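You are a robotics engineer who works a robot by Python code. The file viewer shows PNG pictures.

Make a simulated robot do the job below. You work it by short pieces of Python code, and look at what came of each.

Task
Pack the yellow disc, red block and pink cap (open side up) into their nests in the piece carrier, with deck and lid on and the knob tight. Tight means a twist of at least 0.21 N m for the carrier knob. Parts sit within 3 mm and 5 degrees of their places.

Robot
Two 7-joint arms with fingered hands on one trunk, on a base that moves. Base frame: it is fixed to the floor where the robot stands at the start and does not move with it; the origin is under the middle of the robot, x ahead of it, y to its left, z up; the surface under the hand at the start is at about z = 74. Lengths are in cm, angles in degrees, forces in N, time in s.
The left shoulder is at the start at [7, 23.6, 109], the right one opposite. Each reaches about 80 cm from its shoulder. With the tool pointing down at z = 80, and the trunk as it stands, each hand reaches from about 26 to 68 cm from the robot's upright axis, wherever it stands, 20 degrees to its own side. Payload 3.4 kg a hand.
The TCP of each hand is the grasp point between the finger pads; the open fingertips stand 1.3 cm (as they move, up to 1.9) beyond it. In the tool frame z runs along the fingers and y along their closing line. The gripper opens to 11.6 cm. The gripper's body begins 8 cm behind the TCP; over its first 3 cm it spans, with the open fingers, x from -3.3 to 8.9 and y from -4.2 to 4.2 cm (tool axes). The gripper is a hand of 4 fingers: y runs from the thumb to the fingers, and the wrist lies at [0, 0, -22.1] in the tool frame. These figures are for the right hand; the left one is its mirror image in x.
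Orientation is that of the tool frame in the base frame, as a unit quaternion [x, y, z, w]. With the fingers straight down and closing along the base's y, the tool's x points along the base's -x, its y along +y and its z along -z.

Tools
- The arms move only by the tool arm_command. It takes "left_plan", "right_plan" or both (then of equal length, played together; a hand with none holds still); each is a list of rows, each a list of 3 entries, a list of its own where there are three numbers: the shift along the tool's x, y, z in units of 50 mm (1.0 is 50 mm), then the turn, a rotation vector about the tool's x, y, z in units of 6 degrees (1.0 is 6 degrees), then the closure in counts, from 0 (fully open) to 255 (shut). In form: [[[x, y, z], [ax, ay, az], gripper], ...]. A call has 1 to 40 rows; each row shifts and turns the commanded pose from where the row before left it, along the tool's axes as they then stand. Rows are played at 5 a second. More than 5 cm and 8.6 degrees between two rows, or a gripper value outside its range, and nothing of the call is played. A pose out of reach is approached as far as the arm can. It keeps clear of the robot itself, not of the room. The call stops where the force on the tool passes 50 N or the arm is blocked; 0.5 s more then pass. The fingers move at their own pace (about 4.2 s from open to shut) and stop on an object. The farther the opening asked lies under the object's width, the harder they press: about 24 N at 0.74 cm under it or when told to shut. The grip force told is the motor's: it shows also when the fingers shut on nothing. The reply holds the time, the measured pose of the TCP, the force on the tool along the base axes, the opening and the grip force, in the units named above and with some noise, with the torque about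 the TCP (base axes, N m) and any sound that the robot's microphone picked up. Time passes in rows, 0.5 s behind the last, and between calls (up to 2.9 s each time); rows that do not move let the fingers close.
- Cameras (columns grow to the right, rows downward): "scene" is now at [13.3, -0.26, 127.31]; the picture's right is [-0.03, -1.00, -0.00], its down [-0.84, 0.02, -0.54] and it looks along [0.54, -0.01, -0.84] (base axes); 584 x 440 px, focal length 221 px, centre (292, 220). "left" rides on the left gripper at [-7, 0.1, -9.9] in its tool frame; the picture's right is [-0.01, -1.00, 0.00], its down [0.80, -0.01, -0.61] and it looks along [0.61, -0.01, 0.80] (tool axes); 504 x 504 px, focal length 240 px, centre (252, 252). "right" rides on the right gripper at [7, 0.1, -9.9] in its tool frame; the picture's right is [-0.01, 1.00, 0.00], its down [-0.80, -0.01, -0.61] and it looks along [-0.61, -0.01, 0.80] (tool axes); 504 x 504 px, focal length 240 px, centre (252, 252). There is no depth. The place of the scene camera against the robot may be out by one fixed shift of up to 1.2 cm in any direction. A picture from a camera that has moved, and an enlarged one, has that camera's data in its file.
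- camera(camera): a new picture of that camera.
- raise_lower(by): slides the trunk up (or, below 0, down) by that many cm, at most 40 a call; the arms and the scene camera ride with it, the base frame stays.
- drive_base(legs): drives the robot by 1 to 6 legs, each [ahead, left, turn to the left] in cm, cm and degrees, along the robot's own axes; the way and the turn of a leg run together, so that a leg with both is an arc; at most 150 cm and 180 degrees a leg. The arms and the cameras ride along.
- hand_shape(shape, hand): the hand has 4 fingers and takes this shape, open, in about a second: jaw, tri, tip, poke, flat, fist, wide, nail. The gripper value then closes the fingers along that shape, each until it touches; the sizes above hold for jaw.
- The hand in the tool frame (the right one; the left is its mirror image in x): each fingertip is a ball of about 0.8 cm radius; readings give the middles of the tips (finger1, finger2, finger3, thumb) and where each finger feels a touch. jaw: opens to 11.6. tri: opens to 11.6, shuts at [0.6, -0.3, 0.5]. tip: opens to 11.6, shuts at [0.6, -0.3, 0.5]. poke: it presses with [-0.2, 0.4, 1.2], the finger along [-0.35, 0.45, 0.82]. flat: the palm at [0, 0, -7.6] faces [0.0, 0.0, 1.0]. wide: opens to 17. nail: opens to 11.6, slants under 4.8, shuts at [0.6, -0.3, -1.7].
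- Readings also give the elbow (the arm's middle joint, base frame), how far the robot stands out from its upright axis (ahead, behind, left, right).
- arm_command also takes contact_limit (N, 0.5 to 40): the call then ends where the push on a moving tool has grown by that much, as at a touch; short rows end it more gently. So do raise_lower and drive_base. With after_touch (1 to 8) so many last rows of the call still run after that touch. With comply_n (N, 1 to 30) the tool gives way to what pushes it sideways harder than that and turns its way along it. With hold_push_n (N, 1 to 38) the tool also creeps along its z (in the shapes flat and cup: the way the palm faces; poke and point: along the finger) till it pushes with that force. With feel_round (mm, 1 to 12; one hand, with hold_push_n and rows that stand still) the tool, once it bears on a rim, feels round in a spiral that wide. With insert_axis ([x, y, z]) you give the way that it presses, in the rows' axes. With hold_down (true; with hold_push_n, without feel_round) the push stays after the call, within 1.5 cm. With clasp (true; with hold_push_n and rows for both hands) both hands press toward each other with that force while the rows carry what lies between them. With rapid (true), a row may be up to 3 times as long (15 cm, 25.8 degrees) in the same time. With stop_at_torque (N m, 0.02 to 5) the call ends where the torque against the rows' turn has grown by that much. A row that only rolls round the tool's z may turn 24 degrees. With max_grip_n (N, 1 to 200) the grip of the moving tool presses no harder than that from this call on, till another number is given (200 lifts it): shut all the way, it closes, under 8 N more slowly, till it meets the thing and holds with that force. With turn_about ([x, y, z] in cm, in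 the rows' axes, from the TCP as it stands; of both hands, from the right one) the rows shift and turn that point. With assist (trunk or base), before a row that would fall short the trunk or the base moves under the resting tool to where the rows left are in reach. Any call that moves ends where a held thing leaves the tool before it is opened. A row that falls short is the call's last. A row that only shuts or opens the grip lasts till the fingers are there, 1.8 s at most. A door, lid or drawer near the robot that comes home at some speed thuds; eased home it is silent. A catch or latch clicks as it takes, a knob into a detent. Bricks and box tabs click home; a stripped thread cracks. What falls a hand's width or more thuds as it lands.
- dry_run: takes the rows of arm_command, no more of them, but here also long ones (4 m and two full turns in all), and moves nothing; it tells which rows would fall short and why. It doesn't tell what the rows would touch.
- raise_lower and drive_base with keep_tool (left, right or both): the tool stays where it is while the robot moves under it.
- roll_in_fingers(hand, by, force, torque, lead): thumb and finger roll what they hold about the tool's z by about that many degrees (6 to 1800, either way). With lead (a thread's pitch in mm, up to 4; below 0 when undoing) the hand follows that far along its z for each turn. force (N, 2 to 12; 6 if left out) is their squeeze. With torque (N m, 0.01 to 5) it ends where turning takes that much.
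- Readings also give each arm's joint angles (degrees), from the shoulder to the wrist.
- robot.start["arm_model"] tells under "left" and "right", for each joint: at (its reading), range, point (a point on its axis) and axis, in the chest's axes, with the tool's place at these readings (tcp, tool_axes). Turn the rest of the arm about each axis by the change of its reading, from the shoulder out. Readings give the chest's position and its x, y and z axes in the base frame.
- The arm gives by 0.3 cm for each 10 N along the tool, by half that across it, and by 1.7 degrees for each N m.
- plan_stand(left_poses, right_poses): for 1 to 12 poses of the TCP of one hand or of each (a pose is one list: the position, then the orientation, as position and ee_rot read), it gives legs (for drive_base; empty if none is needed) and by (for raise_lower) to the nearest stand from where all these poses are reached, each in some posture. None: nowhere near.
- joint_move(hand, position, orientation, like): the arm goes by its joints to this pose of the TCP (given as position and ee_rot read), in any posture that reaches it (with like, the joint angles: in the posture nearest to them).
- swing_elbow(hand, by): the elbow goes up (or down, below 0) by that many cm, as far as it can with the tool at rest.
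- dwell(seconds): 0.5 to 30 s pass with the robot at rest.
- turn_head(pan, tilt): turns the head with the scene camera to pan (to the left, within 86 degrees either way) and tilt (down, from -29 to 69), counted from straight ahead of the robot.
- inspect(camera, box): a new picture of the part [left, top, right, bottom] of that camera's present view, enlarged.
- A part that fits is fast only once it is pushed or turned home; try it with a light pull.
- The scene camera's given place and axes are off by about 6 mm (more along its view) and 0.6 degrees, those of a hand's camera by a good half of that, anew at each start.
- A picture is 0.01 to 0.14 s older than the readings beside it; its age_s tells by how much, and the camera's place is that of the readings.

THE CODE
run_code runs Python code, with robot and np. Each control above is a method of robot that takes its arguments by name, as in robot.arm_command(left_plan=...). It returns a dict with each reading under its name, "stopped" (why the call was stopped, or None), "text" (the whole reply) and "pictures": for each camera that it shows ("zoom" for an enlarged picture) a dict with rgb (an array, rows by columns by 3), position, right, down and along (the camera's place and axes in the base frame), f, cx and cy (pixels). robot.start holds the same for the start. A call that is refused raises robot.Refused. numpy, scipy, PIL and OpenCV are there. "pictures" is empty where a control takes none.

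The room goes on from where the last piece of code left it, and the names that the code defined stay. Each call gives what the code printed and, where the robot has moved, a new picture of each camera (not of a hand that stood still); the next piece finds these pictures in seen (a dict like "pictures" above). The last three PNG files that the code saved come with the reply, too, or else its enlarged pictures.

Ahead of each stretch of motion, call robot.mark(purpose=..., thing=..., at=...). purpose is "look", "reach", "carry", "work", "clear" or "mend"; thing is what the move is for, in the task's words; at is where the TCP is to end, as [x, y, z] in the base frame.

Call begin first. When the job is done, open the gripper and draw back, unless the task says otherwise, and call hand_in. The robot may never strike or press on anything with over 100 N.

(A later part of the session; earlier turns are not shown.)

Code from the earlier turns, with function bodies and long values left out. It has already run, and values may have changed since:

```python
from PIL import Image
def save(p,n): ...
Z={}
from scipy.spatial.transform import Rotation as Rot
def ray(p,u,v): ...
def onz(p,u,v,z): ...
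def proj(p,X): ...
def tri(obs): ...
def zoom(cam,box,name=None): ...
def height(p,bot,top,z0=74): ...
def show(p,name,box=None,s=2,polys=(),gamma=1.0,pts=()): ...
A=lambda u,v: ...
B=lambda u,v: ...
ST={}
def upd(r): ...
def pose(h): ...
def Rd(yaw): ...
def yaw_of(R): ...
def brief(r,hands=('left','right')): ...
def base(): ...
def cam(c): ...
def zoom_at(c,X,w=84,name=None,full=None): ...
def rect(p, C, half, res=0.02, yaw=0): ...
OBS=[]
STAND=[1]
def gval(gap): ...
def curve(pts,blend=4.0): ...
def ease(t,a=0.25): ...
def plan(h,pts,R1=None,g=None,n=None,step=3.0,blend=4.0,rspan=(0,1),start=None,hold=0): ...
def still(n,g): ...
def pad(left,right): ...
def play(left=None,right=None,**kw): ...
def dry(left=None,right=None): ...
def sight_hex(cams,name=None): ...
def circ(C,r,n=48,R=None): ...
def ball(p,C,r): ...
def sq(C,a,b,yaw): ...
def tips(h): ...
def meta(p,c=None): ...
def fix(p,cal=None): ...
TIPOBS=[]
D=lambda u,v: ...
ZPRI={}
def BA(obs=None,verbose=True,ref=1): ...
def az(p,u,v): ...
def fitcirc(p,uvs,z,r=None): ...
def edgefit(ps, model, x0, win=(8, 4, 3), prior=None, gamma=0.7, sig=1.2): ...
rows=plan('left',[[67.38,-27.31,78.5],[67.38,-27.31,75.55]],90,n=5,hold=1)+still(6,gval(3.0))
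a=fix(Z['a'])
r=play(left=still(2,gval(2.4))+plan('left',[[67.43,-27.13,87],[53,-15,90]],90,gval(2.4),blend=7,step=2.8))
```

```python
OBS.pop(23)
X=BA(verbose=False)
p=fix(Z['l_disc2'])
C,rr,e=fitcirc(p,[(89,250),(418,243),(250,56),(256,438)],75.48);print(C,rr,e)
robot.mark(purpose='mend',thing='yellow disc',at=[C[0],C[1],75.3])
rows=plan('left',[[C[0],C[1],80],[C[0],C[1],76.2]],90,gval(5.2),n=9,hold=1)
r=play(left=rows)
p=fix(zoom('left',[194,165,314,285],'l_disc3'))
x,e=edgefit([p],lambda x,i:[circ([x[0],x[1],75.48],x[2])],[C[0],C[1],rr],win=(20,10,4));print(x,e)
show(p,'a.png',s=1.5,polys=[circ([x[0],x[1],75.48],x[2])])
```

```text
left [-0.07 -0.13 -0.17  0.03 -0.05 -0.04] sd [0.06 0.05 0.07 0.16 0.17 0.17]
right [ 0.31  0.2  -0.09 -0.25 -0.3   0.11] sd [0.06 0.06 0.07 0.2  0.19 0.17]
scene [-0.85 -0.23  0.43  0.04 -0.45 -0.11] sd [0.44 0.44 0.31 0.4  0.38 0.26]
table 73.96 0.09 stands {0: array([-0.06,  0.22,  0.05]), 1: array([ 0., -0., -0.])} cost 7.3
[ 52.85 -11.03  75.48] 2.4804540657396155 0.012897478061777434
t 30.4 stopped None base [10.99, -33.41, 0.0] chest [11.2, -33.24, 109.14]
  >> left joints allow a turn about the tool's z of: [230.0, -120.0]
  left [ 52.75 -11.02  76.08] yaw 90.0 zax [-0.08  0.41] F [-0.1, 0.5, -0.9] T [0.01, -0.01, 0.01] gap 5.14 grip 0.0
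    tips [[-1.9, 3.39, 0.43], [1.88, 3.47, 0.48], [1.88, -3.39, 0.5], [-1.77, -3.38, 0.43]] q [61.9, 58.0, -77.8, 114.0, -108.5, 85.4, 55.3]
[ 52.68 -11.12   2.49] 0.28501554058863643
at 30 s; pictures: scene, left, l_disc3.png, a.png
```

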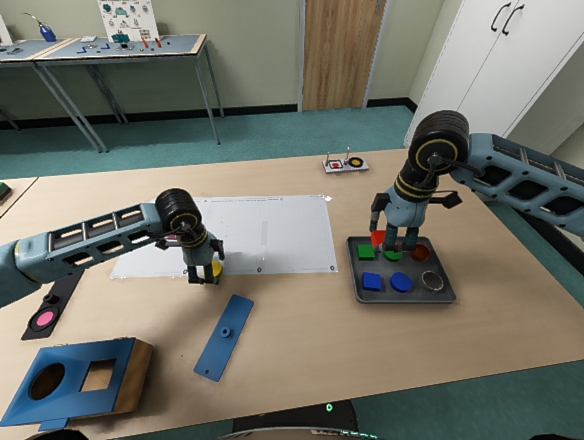

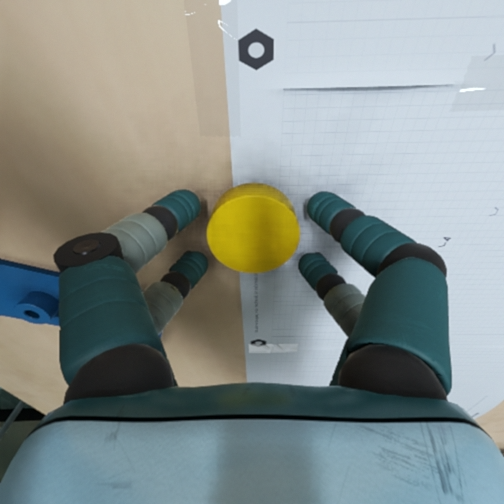

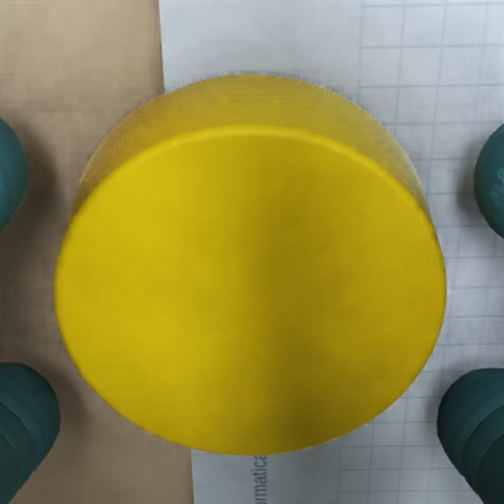

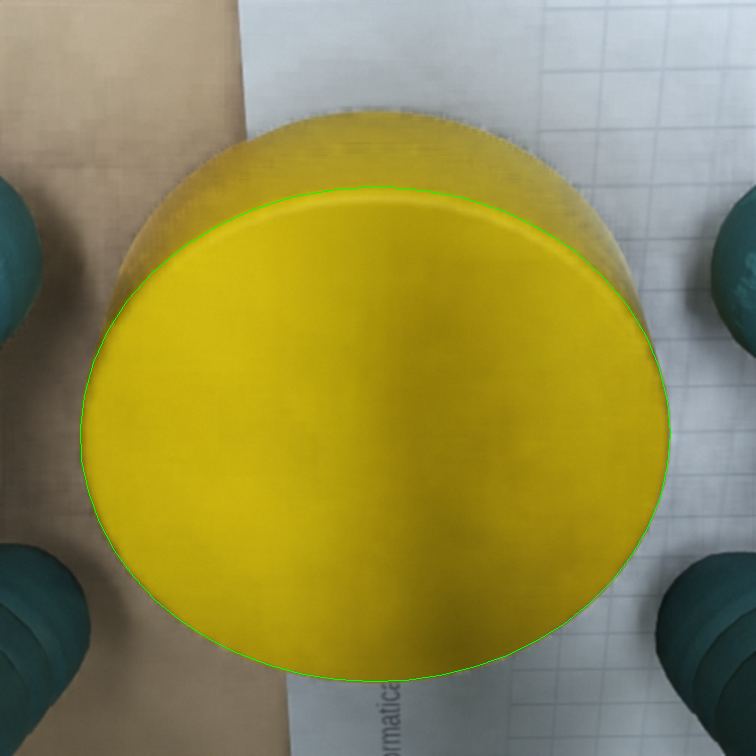

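```python
def totool(h,p):
    # the picture's camera in the tool frame
    p=fix(p); P,R=pose(h); q=dict(p)
    q['position']=R.inv().apply(p['position']-P)
    for k in('right','down','along'): q[k]=R.inv().apply(p[k])
    return q
def disc_in_hand(name):
    q=totool('left',zoom('left',[194,180,314,300],name))
    x,e=edgefit([q],lambda x,i:[circ(x[:3],2.49)],[0,0,-0.2],win=(20,10,4));print('disc in tool',x,e,q['position']);return x
r=play(left=plan('left',[[52.68,-11.12,75.28]],n=3,hold=1)+still(7,gval(2.95)),max_grip_n=12)
disc_in_hand('d1')
r=play(left=plan('left',[pose('left')[0]+[0,0,2]],n=3,hold=5))
disc_in_hand('d2')
```

```text
t 32.9 stopped None base [10.99, -33.41, 0.0] chest [11.2, -33.24, 109.14]
  >> left joints allow a turn about the tool's z of: [230.0, -120.0]
  left [ 52.68 -11.17  75.3 ] yaw 90.0 zax [-0.08  0.41] F [0.4, -0.2, 0.5] T [0.0, 0.01, -0.04] gap 3.59 grip 12.5
    tips [[-1.93, 2.35, 0.43], [1.84, 2.29, 0.32], [1.9, -2.49, 0.34], [-1.89, -2.4, 0.4]] q [61.2, 57.6, -78.2, 113.5, -109.4, 84.6, 55.4]
     left_mean force [0.01, -0.16, 0.31]
     left_touch [[-1.48, 1.98, 0.44], [1.43, 1.77, 0.25], [1.49, -1.86, 0.36], [-1.64, -1.97, 0.34]]
disc in tool [-0.09 -0.16 -0.17] 0.6568776502835261 [-7.21  0.04 -9.98]
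t 34.6 stopped None base [10.99, -33.41, 0.0] chest [11.2, -33.24, 109.14]
  >> left joints allow a turn about the tool's z of: [230.0, -120.0]
  left [ 52.73 -11.12  77.3 ] yaw 90.0 zax [-0.08  0.41] F [-0.5, -1.2, 0.5] T [0.01, 0.04, -0.02] gap 3.59 grip 12.1
    tips [[-1.93, 2.35, 0.43], [1.84, 2.29, 0.32], [1.9, -2.49, 0.34], [-1.89, -2.4, 0.4]] q [62.8, 58.3, -76.8, 115.2, -107.3, 87.0, 55.7]
     left_mean force [0.12, 0.04, -0.09]
     left_touch [[-1.54, 1.87, 0.41], [1.56, 1.78, 0.33], [1.5, -1.97, 0.41], [-1.61, -2.01, 0.36]]
disc in tool [ 0.16  0.07 -0.04] 0.31937433982207286 [-7.05  0.26 -9.94]
at 35 s; pictures: scene, left, d1.png, d2.png
```

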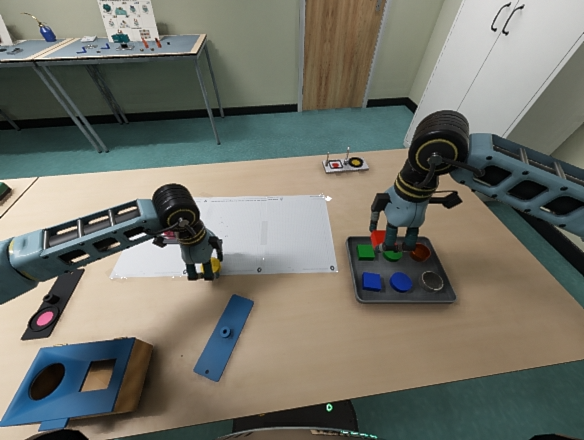

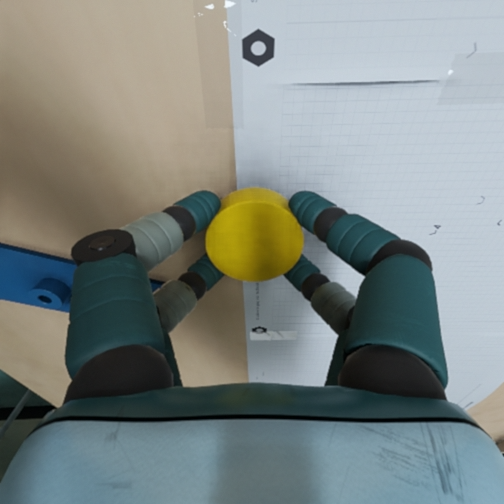

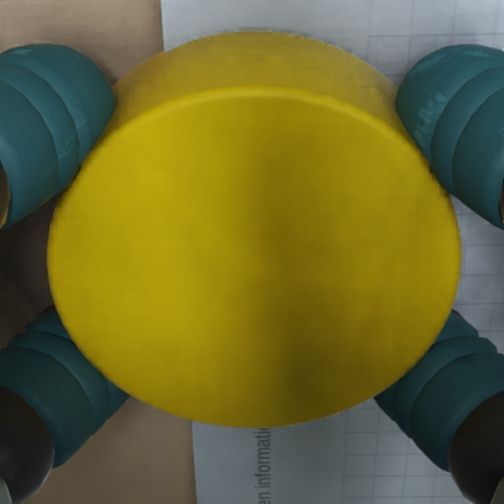

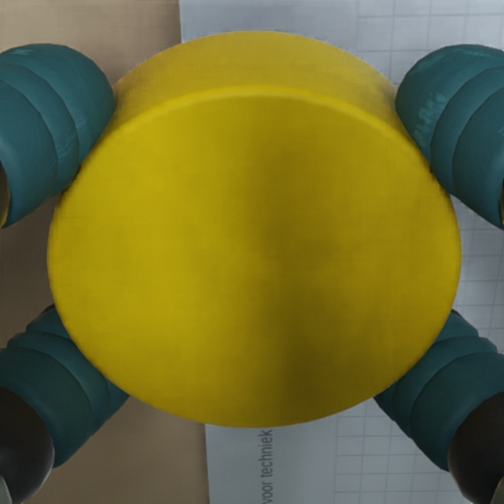

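```python
robot.mark(purpose='carry',thing='yellow disc',at=[53,-15,88])
r=play(left=plan('left',[[53,-15,88]],step=2.0))
print(r['pictures'].keys())
rr_=robot.camera(camera='left'); print(rr_.keys())
zoom('left',[194,180,314,300],'d3')
Image.fromarray(np.hstack([Z['d2']['rgb'],Z['d3']['rgb']]).astype('uint8')).save('a.png')
for src in [robot.start,r,rr_]:
    for h in('left','right'):
        if h in src['pictures'] and h+'_position' in src:
            p=src['pictures'][h]; R=Rot.from_quat(src[h+'_ee_rot'])
            print(h,R.inv().apply(p['position']-src[h+'_position']),np.round(R.inv().apply([p['right'],p['down'],p['along']]),4).tolist())
```

```text
t 36.8 stopped None base [10.99, -33.41, 0.0] chest [11.28, -33.4, 109.28]
  >> left joints allow a turn about the tool's z of: [230.0, -110.0]
  left [ 53.01 -14.92  88.15] yaw 90.0 zax [-0.08  0.41] F [0.4, 0.5, 0.9] T [0.0, 0.02, 0.0] gap 3.52 grip 12.1
    tips [[-1.93, 2.35, 0.43], [1.92, 2.34, 0.36], [1.93, -2.31, 0.46], [-1.89, -2.4, 0.4]] q [74.4, 51.9, -70.6, 116.9, -95.8, 100.7, 62.9]
     left_touch [[-1.56, 1.94, 0.35], [1.46, 1.95, 0.41], [1.43, -1.9, 0.38], [-1.48, -1.99, 0.47]]
dict_keys([])
dict_keys(['stopped', 'text', 'taken', 'pictures'])
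left [ -6.9   -0.08 -10.  ] [[-0.0078, -1.0, -0.0021], [0.7946, -0.005, -0.607], [0.607, -0.0064, 0.7946]]
right [ 7.01  0.3  -9.92] [[-0.01, 1.0, -0.0002], [-0.7939, -0.0081, -0.608], [-0.6079, -0.006, 0.794]]
at 37 s; pictures: scene, left, d3.png, a.png
```

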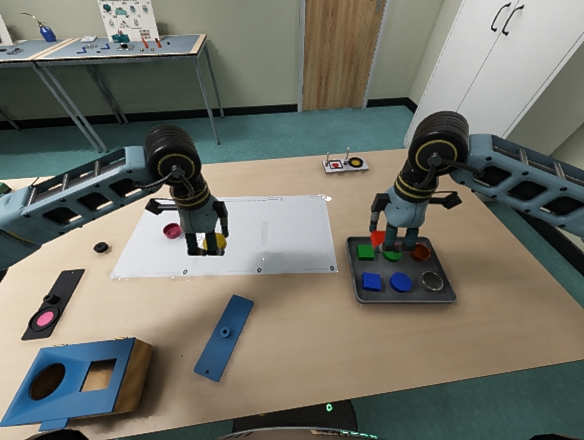

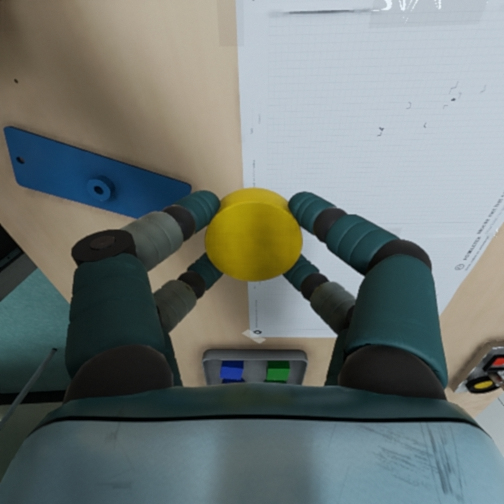

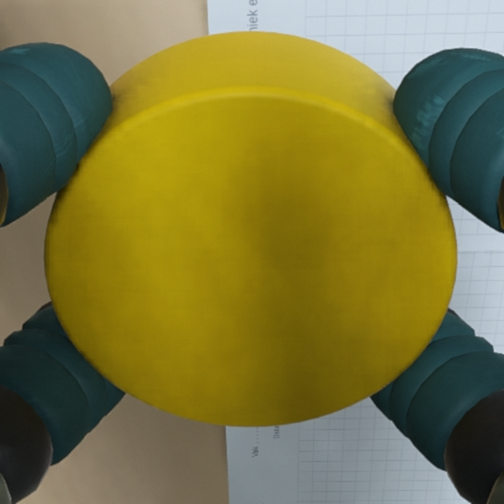

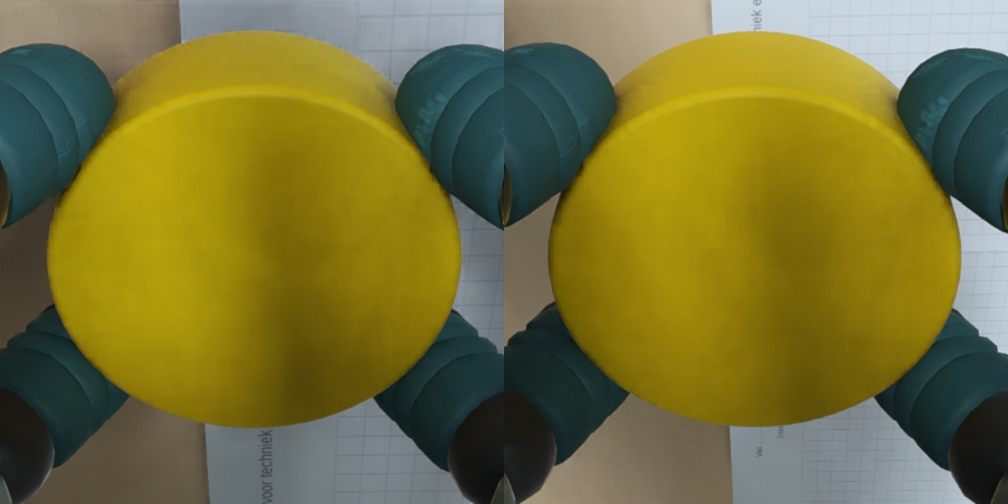

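```python
NOM={'left':(np.array([-7,0.1,-9.9]),np.array([[-0.0078,-1.0,-0.0021],[0.7946,-0.005,-0.607],[0.607,-0.0064,0.7946]]).T),
     'right':(np.array([7,0.1,-9.9]),np.array([[-0.01,1.0,-0.0002],[-0.7939,-0.0081,-0.608],[-0.6079,-0.006,0.794]]).T)}
def camtool(p):
    t,M=NOM[p['cam']]; R=Rot.from_matrix(np.stack([p['right'],p['down'],p['along']],1)@M.T)
    return p['position']-R.apply(t),R
tcps=np.array([[40.98,-24.05,97.98],[52.02,-57.21,97.95],[57.55,-35.29,81.9],[66.69,-14.77,96.73],[66.93,-27.34,81.67],[52.92,-15.16,90.2],[58.38,-35.76,76.11],[53.02,-51.93,89.91],[67.43,-27.13,75.57],[52.75,-11.02,76.08],[52.68,-11.17,75.3],[52.73,-11.12,77.3],[53.01,-14.92,88.15],[55.76,18.63,96.7]])
for n,p in Z.items():
    if p.get('cam') in NOM:
        P,R=camtool(p); t=tcps[np.linalg.norm(tcps-P,axis=1).argmin()]
        print(n,P,'diff',P-t,'yaw %.2f'%yaw_of(R),np.degrees(R.apply([0,0,1])[:2]))
# the paper's edge in d1, d2 and l_disc3 by either source
for n,uv in [('l_disc3',(190,460)),('d1',(193,460)),('d2',(207,460)),('d3',(227,460))]:
    p=Z[n]; P,R=camtool(p); t=tcps[np.linalg.norm(tcps-P,axis=1).argmin()]
    a=onz(fix(p),*uv,73.96); print(n,a,a+t-P, round(a[0]+0.029*a[1],2), round((a+t-P)[0]+0.029*a[1],2))
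```

```text
r_lid [ 40.96 -23.85  98.  ] diff [-0.02  0.2   0.02] yaw -0.00 [-0.17  0.02]
r_pcs [ 40.96 -23.85  98.  ] diff [-0.02  0.2   0.02] yaw -0.00 [-0.17  0.02]
r_boss [ 40.96 -23.85  98.  ] diff [-0.02  0.2   0.02] yaw -0.00 [-0.17  0.02]
l_deck [55.67 18.44 96.81] diff [-0.09 -0.19  0.11] yaw -0.00 [-0.17  0.14]
l_knob [55.67 18.44 96.81] diff [-0.09 -0.19  0.11] yaw -0.00 [-0.17  0.14]
l_cap [55.67 18.44 96.81] diff [-0.09 -0.19  0.11] yaw -0.00 [-0.17  0.14]
l_disc [ 66.71 -14.8   96.85] diff [ 0.02 -0.03  0.12] yaw 0.11 [-0.1   0.17]
r_h1 [ 57.67 -35.36  81.98] diff [ 0.12 -0.07  0.08] yaw 78.08 [ 0.27 -0.19]
r_blk0 [ 58.4  -35.91  76.05] diff [ 0.02 -0.15 -0.06] yaw 77.59 [-0.06 -0.25]
l_h1 [ 66.95 -27.36  81.72] diff [ 0.02 -0.02  0.05] yaw 90.11 [-0.1  -0.09]
l_disc0 [ 67.49 -27.21  75.6 ] diff [ 0.06 -0.08  0.03] yaw 90.18 [-0.17  0.02]
r_blk1 [ 53.05 -51.85  89.94] diff [0.03 0.08 0.03] yaw 90.26 [0.07 0.18]
l_disc2 [ 52.91 -15.18  90.26] diff [-0.01 -0.02  0.06] yaw 90.17 [-0.12  0.42]
l_disc3 [ 52.71 -11.13  76.14] diff [-0.04 -0.11  0.06] yaw 90.14 [-0.12  0.39]
d1 [ 52.82 -11.16  75.32] diff [0.14 0.01 0.02] yaw 90.13 [-0.16  0.38]
d2 [ 52.64 -11.27  77.28] diff [-0.09 -0.15 -0.02] yaw 90.12 [-0.19  0.42]
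d3 [ 53.01 -15.03  88.02] diff [ 0.   -0.11 -0.13] yaw 90.06 [-0.16  0.35]
l_disc3 [ 51.76 -15.11  73.96] [ 51.81 -15.    73.9 ] 51.32 51.37
d1 [ 51.94 -15.76  73.96] [ 51.81 -15.76  73.94] 51.49 51.35
d2 [ 51.9  -17.87  73.96] [ 51.99 -17.72  73.98] 51.38 51.47
d3 [ 52.47 -32.73  73.96] [ 52.47 -32.62  74.09] 51.52 51.52
at 37 s; pictures: none, as the robot has not moved
```

```python
def leg(a,b):
    th=np.radians((b[2]-a[2]+180)%360-180); c,s=np.cos(np.radians(a[2])),np.sin(np.radians(a[2]))
    d=np.array([[c,s],[-s,c]])@(np.array(b[:2],float)-np.array(a[:2],float))
    if abs(th)>1e-6: d=np.linalg.solve(np.array([[np.sin(th),-(1-np.cos(th))],[1-np.cos(th),np.sin(th)]])/th,d)
    return [float(d[0]),float(d[1]),float(np.degrees(th))]
def drive(wps,**kw):
    W=[base()]+list(wps); L=[leg(W[i],W[i+1]) for i in range(len(wps))]; print('legs',np.round(L,1).tolist())
    return brief(robot.drive_base(legs=L,**kw))
print(ST['stands out'])
robot.mark(purpose='carry',thing='red block and yellow disc, round the table to the piece carrier',at=[99,-54,89])
r=drive([[-3.7,-105,7.5]])
zoom('left',[194,180,314,300],'d4');zoom('right',[189,165,309,285],'r_blk2')
Image.fromarray(np.vstack([np.hstack([Z['d3']['rgb'],Z['d4']['rgb']]),np.hstack([Z['r_blk1']['rgb'],Z['r_blk2']['rgb']])]).astype('uint8')).save('a.png')
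```

```text
[48.2, 26.3, 50.4, 50.8]
legs [[-19.4, -70.5, 7.5]]
t 41.7 stopped None base [-3.84, -105.69, 7.9] chest [-3.12, -105.66, 109.42]
  left [ 35.62 -81.71  88.15] yaw 98.0 zax [-0.16 -0.01] F [0.1, 0.1, -0.5] T [0.03, -0.01, 0.0] gap 3.52 grip 12.6
    tips [[-1.93, 2.35, 0.43], [1.92, 2.34, 0.36], [1.93, -2.31, 0.46], [-1.89, -2.4, 0.4]] q [74.3, 52.0, -70.6, 116.8, -95.6, 100.6, 62.7]
     left_touch [[-1.49, 1.97, 0.4], [1.5, 1.88, 0.42], [1.5, -1.87, 0.45], [-1.48, -2.04, 0.38]]
  right [  40.74 -118.2    89.97] yaw 98.0 zax [-0.02  0.32] F [-0.8, 0.3, -0.9] T [-0.02, -0.01, 0.0] gap 3.63 grip 11.5
    tips [[1.9, 2.54, 0.39], [-1.98, 2.45, 0.4], [-1.93, -2.58, 0.42], [1.93, -2.58, 0.37]] q [80.7, 53.5, -74.2, 116.9, -91.1, 99.6, 62.4]
     right_touch [[1.96, 1.99, 0.39], [-1.91, 2.07, 0.39], [-1.92, -2.0, 0.45], [1.94, -2.02, 0.47]]
at 42 s; pictures: scene, right, left, d4.png, r_blk2.png, a.png
```

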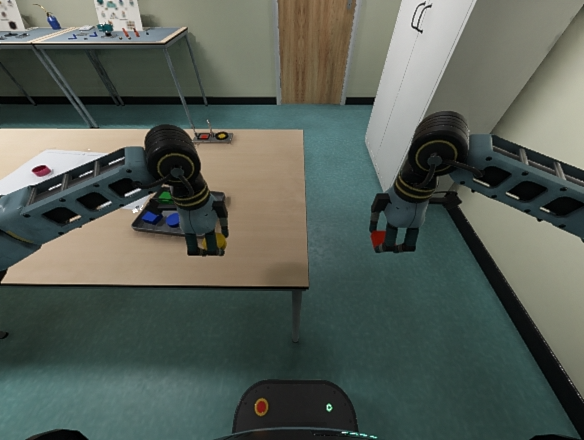

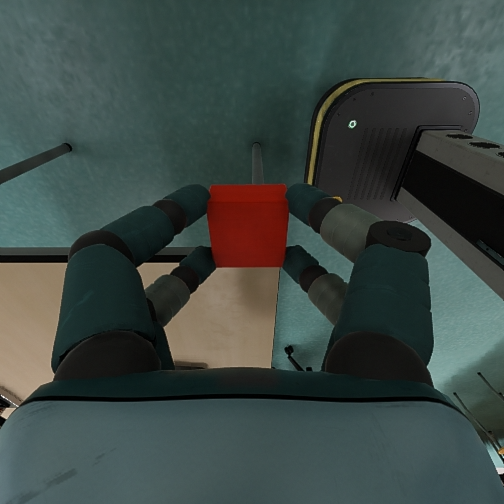

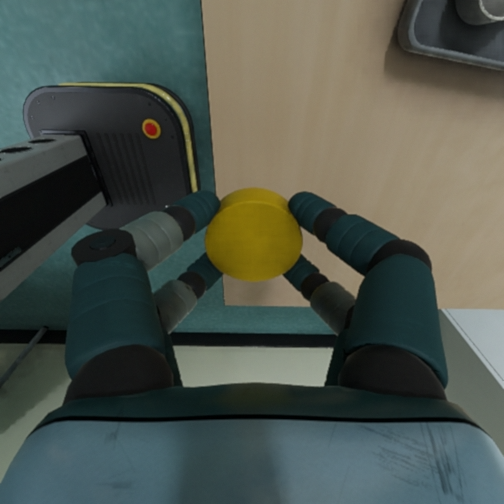

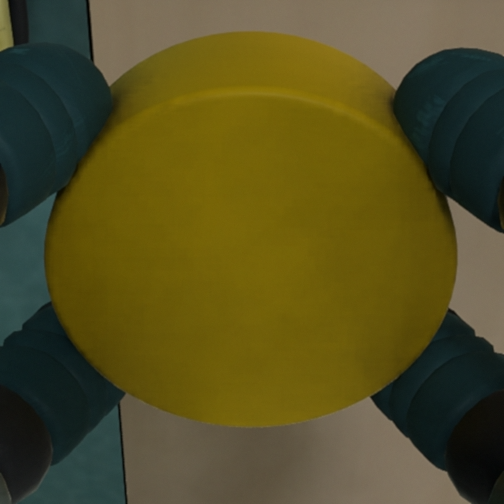

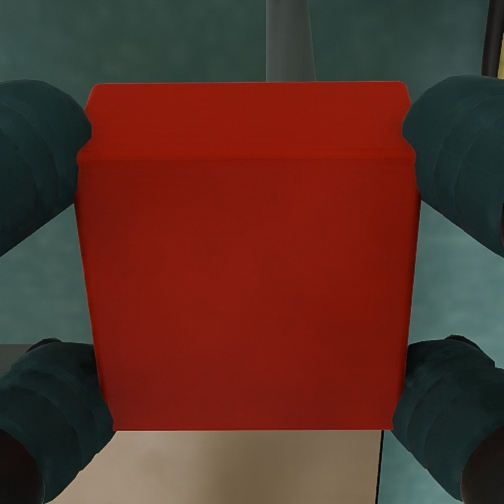

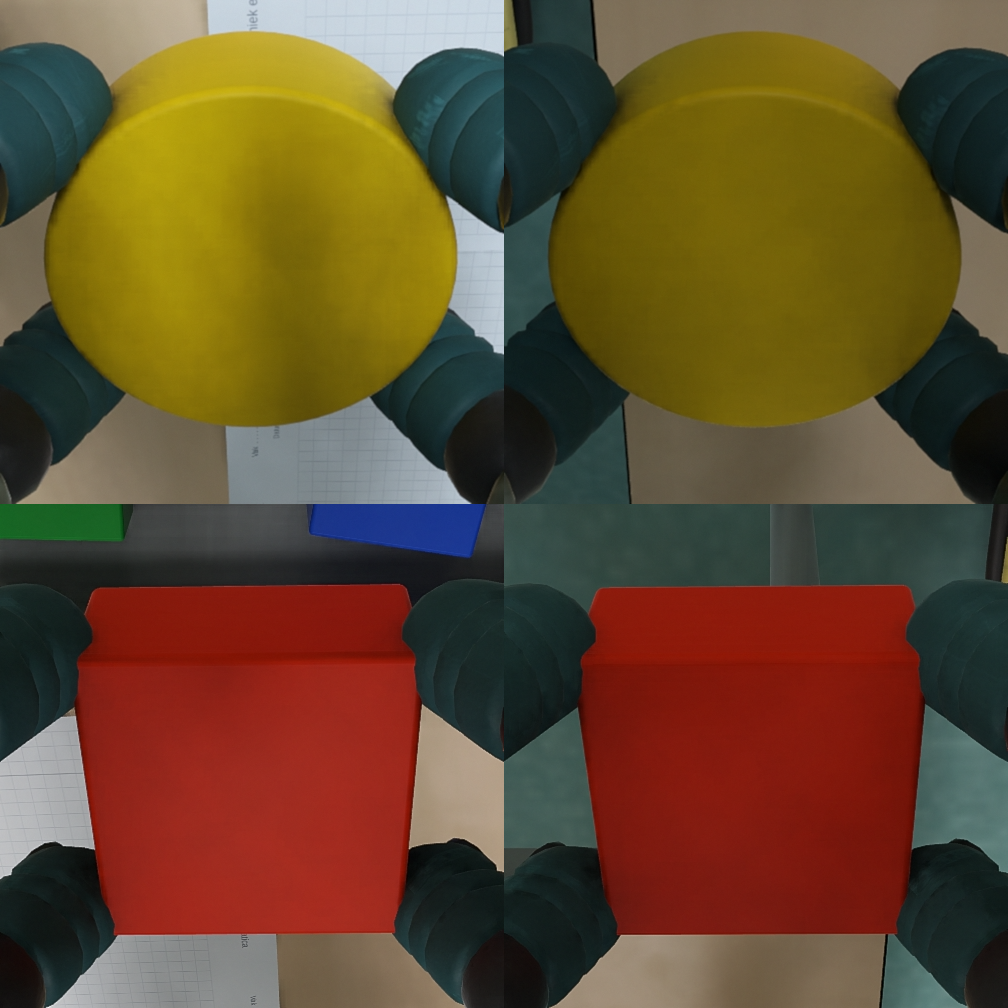

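```python
s=fix(meta(seen['scene'],'scene')); rc=fix(meta(seen['right'],'right')); lc=fix(meta(seen['left'],'left'))
print('near leg',onz(s,296,340,0),onz(rc,256,146,0),'far leg',onz(rc,69,147,0))
print('corners',onz(s,309,288,74),onz(s,303,129,74),'far edge',onz(s,0,128,74))
print('cabinet',onz(s,365,143,0),onz(s,383,192,0),onz(s,450,205,0),az(s,470,20))
print('button',tri([(s,262,407),(lc,151,129)]),'led',tri([(s,329,407),(rc,352,124)]))
b=base(); Rb=Rot.from_euler('z',b[2],degrees=True)
for uv in [(306,160),(320,92),(360,78),(450,81),(476,95),(480,115)]: print(uv,Rb.inv().apply(onz(rc,*uv,12)-[b[0],b[1],0]))
```

```text
near leg [  36.73 -100.46    0.  ] [  36.85 -100.38    0.  ] far leg [110.04 -90.43   0.  ]
corners [  34.19 -103.47   74.  ] [114.38 -92.84  74.  ] far edge [94.89 57.43 74.  ]
cabinet [ 234.26 -148.38    0.  ] [ 158.56 -158.44    0.  ] [ 150.42 -209.65    0.  ] (array([  11.  , -102.72]), array([ 0.92, -0.39]))
button (array([  8.66, -91.68,  24.9 ]), array([0.02, 0.02])) led (array([  12.07, -115.6 ,   24.55]), array([0.14, 0.14]))
(306, 160) [23.26  1.53 12.  ]
(320, 92) [ 21.62 -18.76  12.  ]
(360, 78) [ 10.32 -22.13  12.  ]
(450, 81) [-16.71 -21.18  12.  ]
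(476, 95) [-26.44 -17.59  12.  ]
(480, 115) [-30.77 -12.17  12.  ]
at 42 s; pictures: none, as the robot has not moved
```

```python
r=drive([[41.8,-138.1,97.5],[114.5,-126.1,97.5]])
b=base()
if r['stopped'] is None and np.linalg.norm(b[:2]-[114.5,-126.1])<4:
    r=drive([[145.7,-85.7,187.5],[141.0,-48.7,187.5]])
```

```text
legs [[2.1, -62.1, 89.6], [2.4, -73.6, 0.0]]
t 50.6 stopped None base [116.24, -124.55, 97.7] chest [116.11, -124.69, 109.35]
  >> cut short: leg 1
  left [ 92.42 -85.75  88.06] yaw -172.3 zax [ 0.01 -0.11] F [-0.1, -0.1, 0.6] T [0.01, -0.02, 0.0] gap 3.49 grip 11.2
    tips [[-1.93, 2.35, 0.43], [1.92, 2.34, 0.36], [1.93, -2.31, 0.46], [-1.89, -2.4, 0.4]] q [74.3, 52.0, -70.6, 116.8, -95.6, 100.6, 62.7]
     left_touch [[-1.48, 1.88, 0.4], [1.53, 1.87, 0.39], [1.43, -1.85, 0.36], [-1.43, -1.97, 0.36]]
  right [129.06 -80.87  90.07] yaw -172.1 zax [-0.34 -0.02] F [0.1, 0.4, -0.3] T [-0.03, -0.01, 0.0] gap 3.66 grip 11.6
    tips [[1.9, 2.54, 0.39], [-1.98, 2.45, 0.4], [-1.92, -2.53, 0.38], [1.93, -2.58, 0.37]] q [80.7, 53.5, -74.2, 116.9, -91.1, 99.6, 62.4]
     right_touch [[1.82, 2.02, 0.38], [-1.9, 2.04, 0.35], [-1.89, -1.99, 0.35], [1.9, -2.01, 0.32]]
legs [[0.2, -54.1, 89.8], [-0.2, -37.3, 0.0]]
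t 57.7 stopped None base [141.23, -48.53, -173.0] chest [140.99, -48.72, 109.21]
  >> cut short: leg 1
  left [102.   -72.24  87.99] yaw -82.6 zax [0.16 0.01] F [0.6, 0.1, 0.8] T [0.01, -0.01, -0.02] gap 3.5 grip 12.3
    tips [[-1.93, 2.35, 0.43], [1.92, 2.34, 0.36], [1.93, -2.31, 0.46], [-1.89, -2.4, 0.4]] q [74.3, 52.0, -70.6, 116.8, -95.6, 100.6, 62.7]
     left_touch [[-1.49, 1.88, 0.4], [1.48, 1.96, 0.43], [1.53, -1.9, 0.43], [-1.48, -1.95, 0.37]]
  right [ 97.38 -35.6   89.96] yaw -82.6 zax [ 0.02 -0.32] F [0.6, -0.6, 0.0] T [-0.05, 0.02, -0.01] gap 3.66 grip 12.3
    tips [[1.9, 2.54, 0.39], [-1.98, 2.45, 0.4], [-1.92, -2.53, 0.38], [1.93, -2.58, 0.37]] q [80.7, 53.5, -74.2, 116.9, -91.1, 99.6, 62.4]
     right_touch [[1.9, 1.98, 0.36], [-1.87, 2.0, 0.39], [-1.97, -1.98, 0.39], [1.9, -1.98, 0.49]]
at 58 s; pictures: scene, right, left
```

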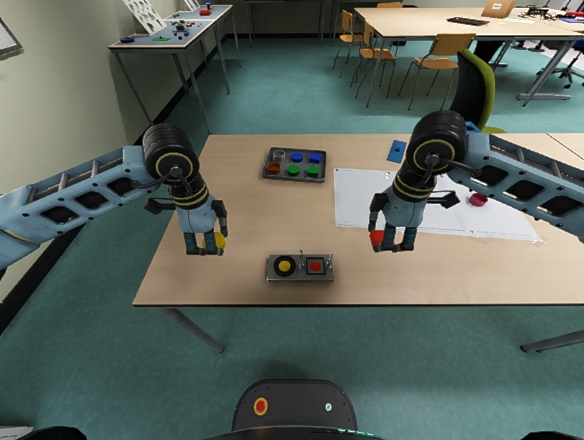

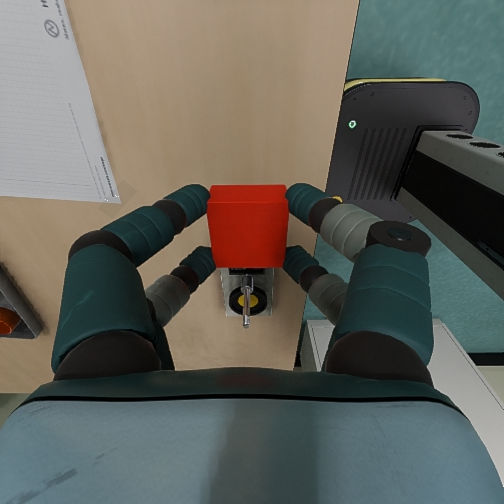

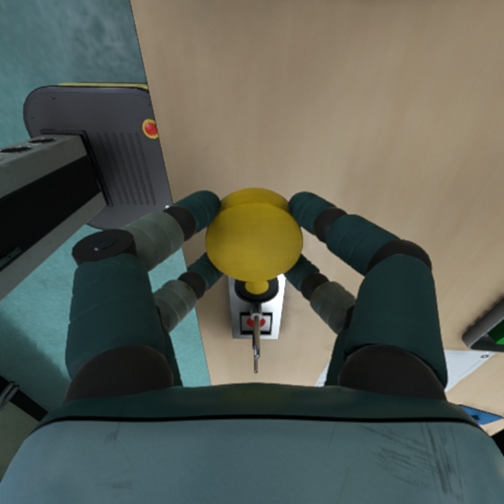

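```python
def rebase(p):
    # give a hand picture the camera place that follows from the (fused) TCP reading
    h=p['cam']
    if h=='scene': return p
    if ST.get(h+'_fused')!=ST['time']:
        P,R=camtool(p); P1,R1=pose(h)
        ST[h+'_position']=(P+P1)/2; ST[h+'_ee_rot']=Rot.concatenate([R,R1]).mean().as_quat(); ST[h+'_fused']=ST['time']
    P,R=pose(h); t,M=NOM[h]
    p['position']=P+R.apply(t); p['right'],p['down'],p['along']=R.apply(M.T); p['tool']=(P,R)
    return p
def snap(c,X=None,w=84,name=None,box=None):
    p=zoom(c,box,name) if box is not None else zoom_at(c,X,w,name,full=fix(cam(c)))
    return rebase(p)
def intool(p):
    t,M=NOM[p['cam']]; q=dict(p); q['position']=t.copy(); q['right'],q['down'],q['along']=M.T
    return q
# tie the earlier fingertip sightings to the tool frame
for i,(p,t,uv) in enumerate(TIPOBS):
    d=np.array([0.12,-0.07,0.08]) if p['cam']=='right' else np.array([0.02,-0.02,0.05])
    TIPOBS[i]=(p,t+d,uv)
for i,(k,s,p,uv) in enumerate(OBS):
    if p['cam']!='scene':
        P,R=camtool(p); t=tcps[np.linalg.norm(tcps-P,axis=1).argmin()]; q=dict(p); q['position']=p['position']+(t-P)/2; OBS[i]=(k,s,q,uv)
X=BA(verbose=False)
STAND[0]=2
s=fix(meta(seen['scene'],'scene')); print('leg',onz(s,522,348,0),onz(s,221,350,0))
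snap('scene',[99.4,-54,77],84,'s_c');snap('left',[99.4,-54,78],110,'l_c');snap('right',[99.4,-54,78],84,'r_c');
```

```text
left [-0.06 -0.08 -0.19  0.06 -0.02 -0.03] sd [0.06 0.05 0.07 0.16 0.17 0.17]
right [ 0.16  0.21 -0.18 -0.28 -0.19  0.15] sd [0.06 0.06 0.07 0.2  0.19 0.17]
scene [-0.86 -0.25  0.41  0.06 -0.44 -0.16] sd [0.44 0.44 0.31 0.4  0.38 0.26]
table 73.98 0.09 stands {0: array([-0.09,  0.06,  0.03]), 1: array([ 0., -0., -0.])} cost 6.0
leg [89.72 61.28  0.  ] [110.63 -90.56   0.  ]
at 58 s; pictures: s_c.png, l_c.png, r_c.png
```

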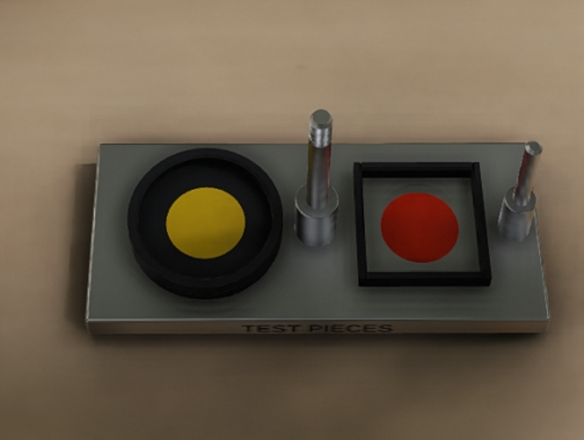

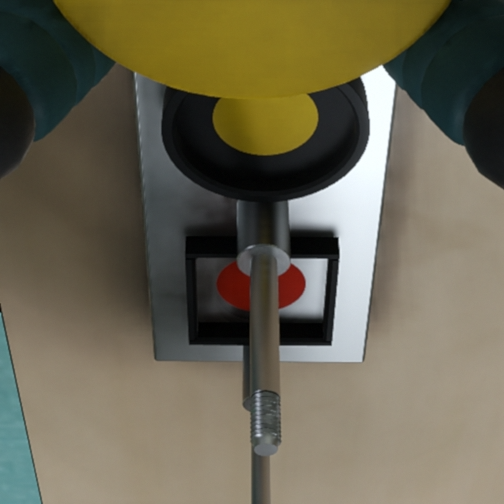

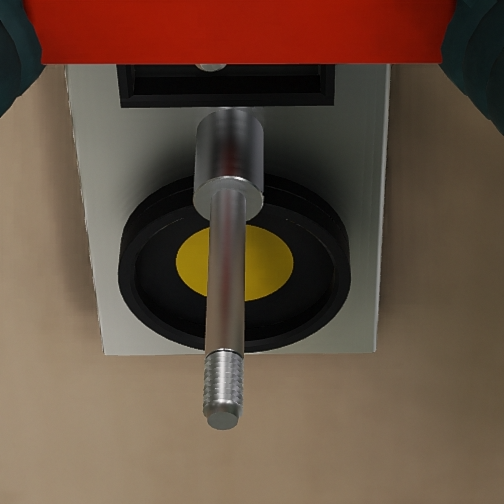

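```python
pts={'top':{'s_c':(322,117),'l_c':(265,448),'r_c':(223,421)},
'yel':{'s_c':(205.5,222.5),'l_c':(265.5,120),'r_c':(235,263)},
'red':{'s_c':(420,227.5),'l_c':(261,285)},
'sh':{'s_c':(318,201),'l_c':(264,260),'r_c':(229,199)},
'n0':{'s_c':(354,162),'l_c':(339,251),'r_c':(121,108)},
'n1':{'s_c':(360,278),'l_c':(186,250),'r_c':(335,106)},
'n2':{'s_c':(494,278),'l_c':(189,345)},
'n3':{'s_c':(481,161),'l_c':(332,346)},
'p0':{'s_c':(100,143),'r_c':(103,355)},
'p1':{'s_c':(87,320),'r_c':(377,352)},
'p2':{'s_c':(549,318),'l_c':(155,361)}}
ZPRI.update(top=83,sh=77.3)
for k,d in pts.items():
    for n,uv in d.items(): OBS.append((k,1,meta(Z[n]),np.array(uv,float)))
X=BA(verbose=False)
for k in pts: print(k,X[k],tri([(fix(Z[n]),*uv) for n,uv in pts[k].items()])[1])
N=np.array([X['n%d'%i] for i in range(4)]);print(N.mean(0),[ (np.linalg.norm(N[i]-N[i-1]).round(2),np.degrees(np.arctan2(*(N[i]-N[i-1])[1::-1])).round(1)) for i in range(4)], np.degrees(np.arctan2(*(X['p2']-X['p1'])[1::-1])))
ps=[fix(Z[n]) for n in('s_c','l_c','r_c')]
y=X['yel']
for p,n in zip(ps,'abc'): show(p,n+'.png',s=1.8,gamma=0.5,polys=[circ(y+[0,0,0.6],2.65),circ(y+[0,0,0.6],2.95),sq(N.mean(0),4.35,4.35,7.5)])
q=fix(intool(snap('left',box=[194,180,314,300])))
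x,e=edgefit([q],lambda x,i:[circ(x[:3],2.49)],[0,0,-0.2],win=(20,10,4));print('disc in tool',x,e);DISC=x
q=fix(intool(Z['r_blk2']));q2=fix(intool(snap('right',box=[189,165,309,285])))
def blk(x,i):
    R=Rot.from_euler('z',x[3],degrees=True); t=np.linspace(-1.5,1.5,15); o=np.ones(15)
    return [x[:3]+R.apply(np.c_[-1.97*o,t,0.02*o]),x[:3]+R.apply(np.c_[1.97*o,t,1.96*o]),x[:3]+R.apply(np.c_[t*0.6,1.98*o,0.05*o]),x[:3]+R.apply(np.c_[t*0.6,-1.98*o,0.05*o])]
for qq in(q,q2):
    x,e=edgefit([qq],blk,[0,0,0.15,0],win=(20,10,4));print('block in tool',x,e);BLK=x
```

```text
left [-0.07 -0.09 -0.19  0.03  0.06 -0.12] sd [0.05 0.05 0.07 0.15 0.14 0.14]
right [ 0.18  0.2  -0.22 -0.33 -0.27  0.12] sd [0.05 0.05 0.07 0.18 0.15 0.16]
scene [-0.67 -0.06  0.34  0.17 -0.55 -0.14] sd [0.4  0.38 0.29 0.36 0.36 0.23]
table 73.95 0.08 stands {0: array([-0.06,  0.02,  0.01]), 1: array([ 0., -0., -0.])} cost 8.7
top [ 98.82 -52.98  83.32] [0.   0.03 0.03]
yel [ 99.36 -57.11  75.8 ] [0.05 0.04 0.04]
red [ 98.29 -49.04  75.44] [0.02 0.02]
sh [ 98.8  -52.95  77.46] [0.02 0.01 0.01]
n0 [ 96.16 -51.8   75.97] [0.05 0.06 0.02]
n1 [101.01 -51.15  75.97] [0.04 0.02 0.04]
n2 [100.36 -46.23  76.06] [0. 0.]
n3 [ 95.5  -46.91  76.09] [0.01 0.01]
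p0 [ 96.16 -61.96  75.29] [0.02 0.02]
p1 [103.67 -60.91  75.32] [0.06 0.06]
p2 [101.38 -44.11  75.42] [0. 0.]
[ 98.26 -49.02  76.02] [(np.float64(4.94), np.float64(-82.3)), (np.float64(4.89), np.float64(7.6)), (np.float64(4.97), np.float64(97.5)), (np.float64(4.91), np.float64(-172.1))] 97.7778699710991
disc in tool [ 0.04 -0.03 -0.08] 0.37774940273172297
block in tool [ 0.09 -0.03 -0.03  0.26] 0.06139764952362866
block in tool [ 0.09 -0.03 -0.05  0.27] 0.08151825139386956
at 58 s; pictures: a.png, b.png, c.png
```

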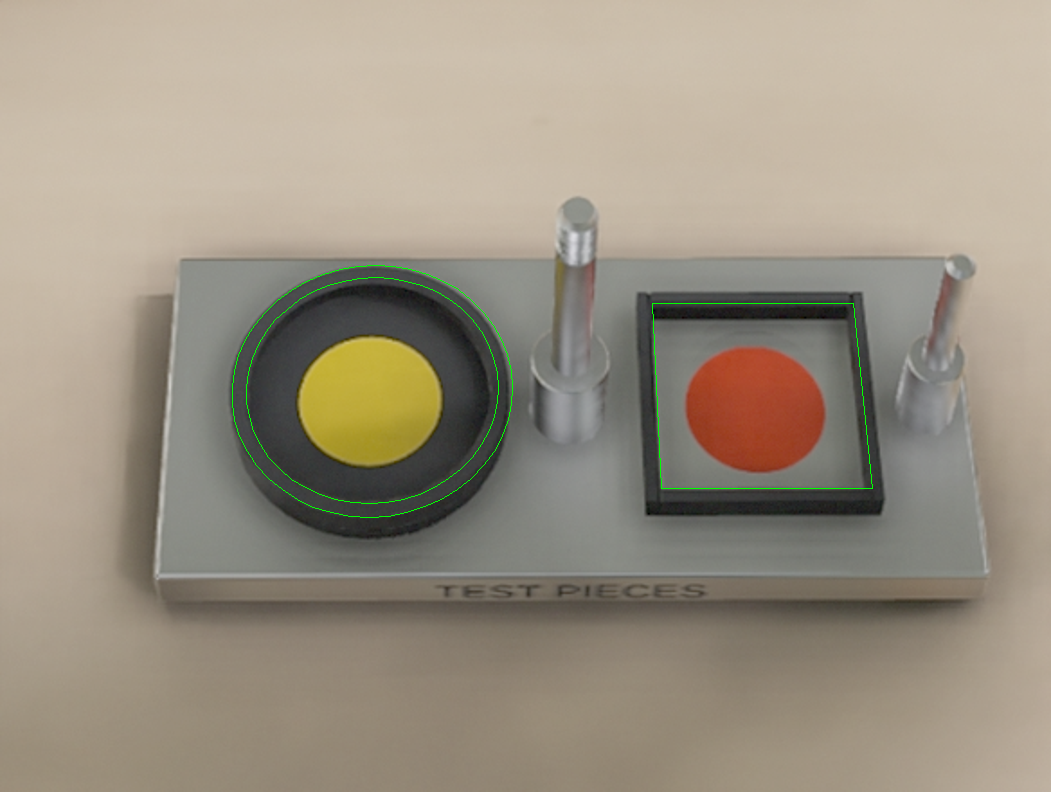

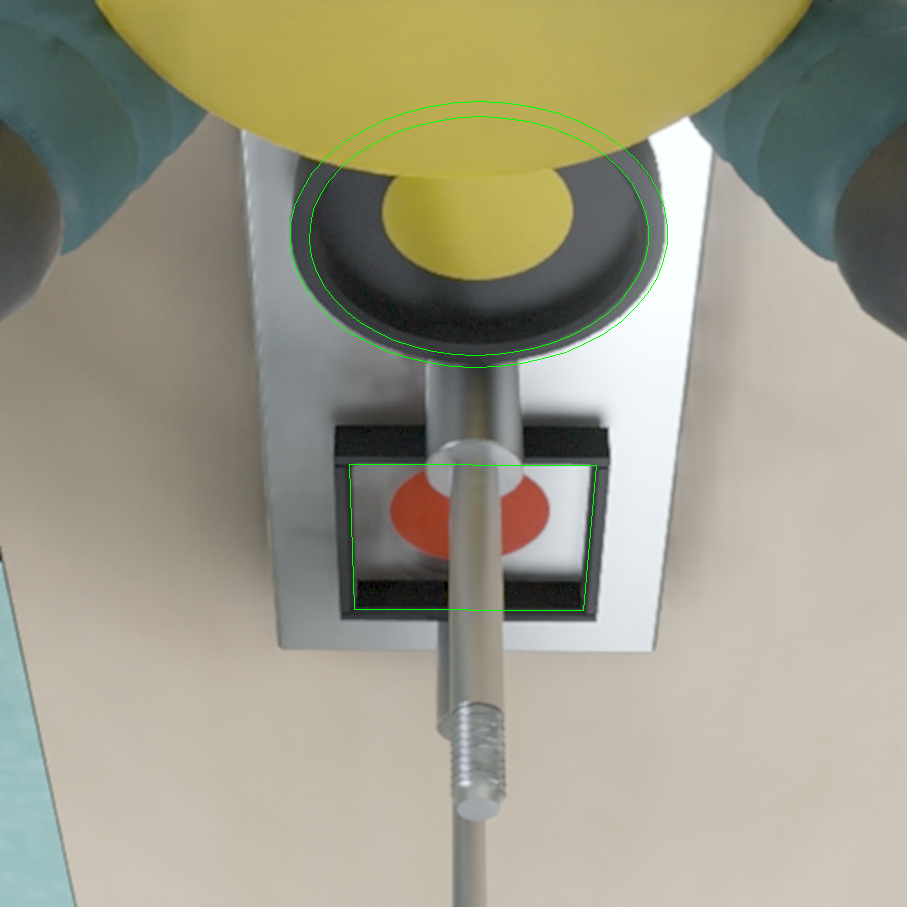

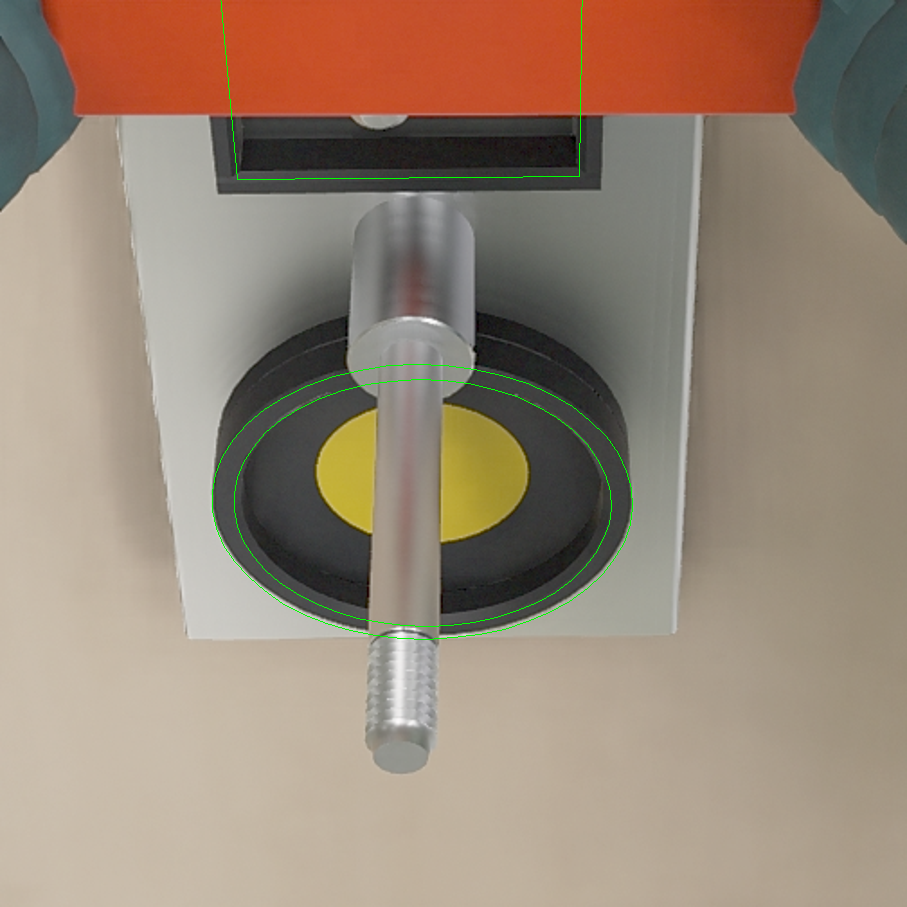

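```python
CAR={k:X[k].copy() for k in pts}
robot.mark(purpose='carry',thing='yellow disc',at=[99.36,-57.1,77.5])
r=play(left=plan('left',[[99.4,-57.5,83.5],[99.36,-57.1,78.6]],-82.4,step=2.4,hold=1))
pl=fix(snap('left',name='l_n',box=[174,140,334,300])); ps_=fix(snap('scene',[99.4,-55,77],84,'s_n'))
y=CAR['yel']
for p,n in((pl,'a'),(ps_,'b')): show(p,n+'.png',s=1.8,gamma=0.5,polys=[circ(y+[0,0,0.55],2.55),circ(y+[0,0,0.55],2.93)],pts=[CAR['top'],CAR['p0'],CAR['p1']])
```

```text
t 60.9 stopped None base [141.23, -48.53, -173.0] chest [140.97, -48.67, 109.21]
  >> left joints allow a turn about the tool's z of: [250.0, -110.0]
  left [ 99.47 -56.92  78.64] yaw -82.6 zax [ 0.17 -0.15] F [0.1, -0.3, 0.9] T [0.0, 0.02, 0.03] gap 3.51 grip 12.3
    tips [[-1.93, 2.35, 0.43], [1.92, 2.34, 0.36], [1.93, -2.31, 0.46], [-1.89, -2.4, 0.4]] q [69.2, 22.3, -81.8, 98.7, -109.0, 93.0, 74.6]
     left_touch [[-1.51, 1.9, 0.41], [1.49, 1.95, 0.46], [1.47, -1.83, 0.4], [-1.42, -2.01, 0.39]]
at 61 s; pictures: scene, left, s_n.png, a.png, b.png
```

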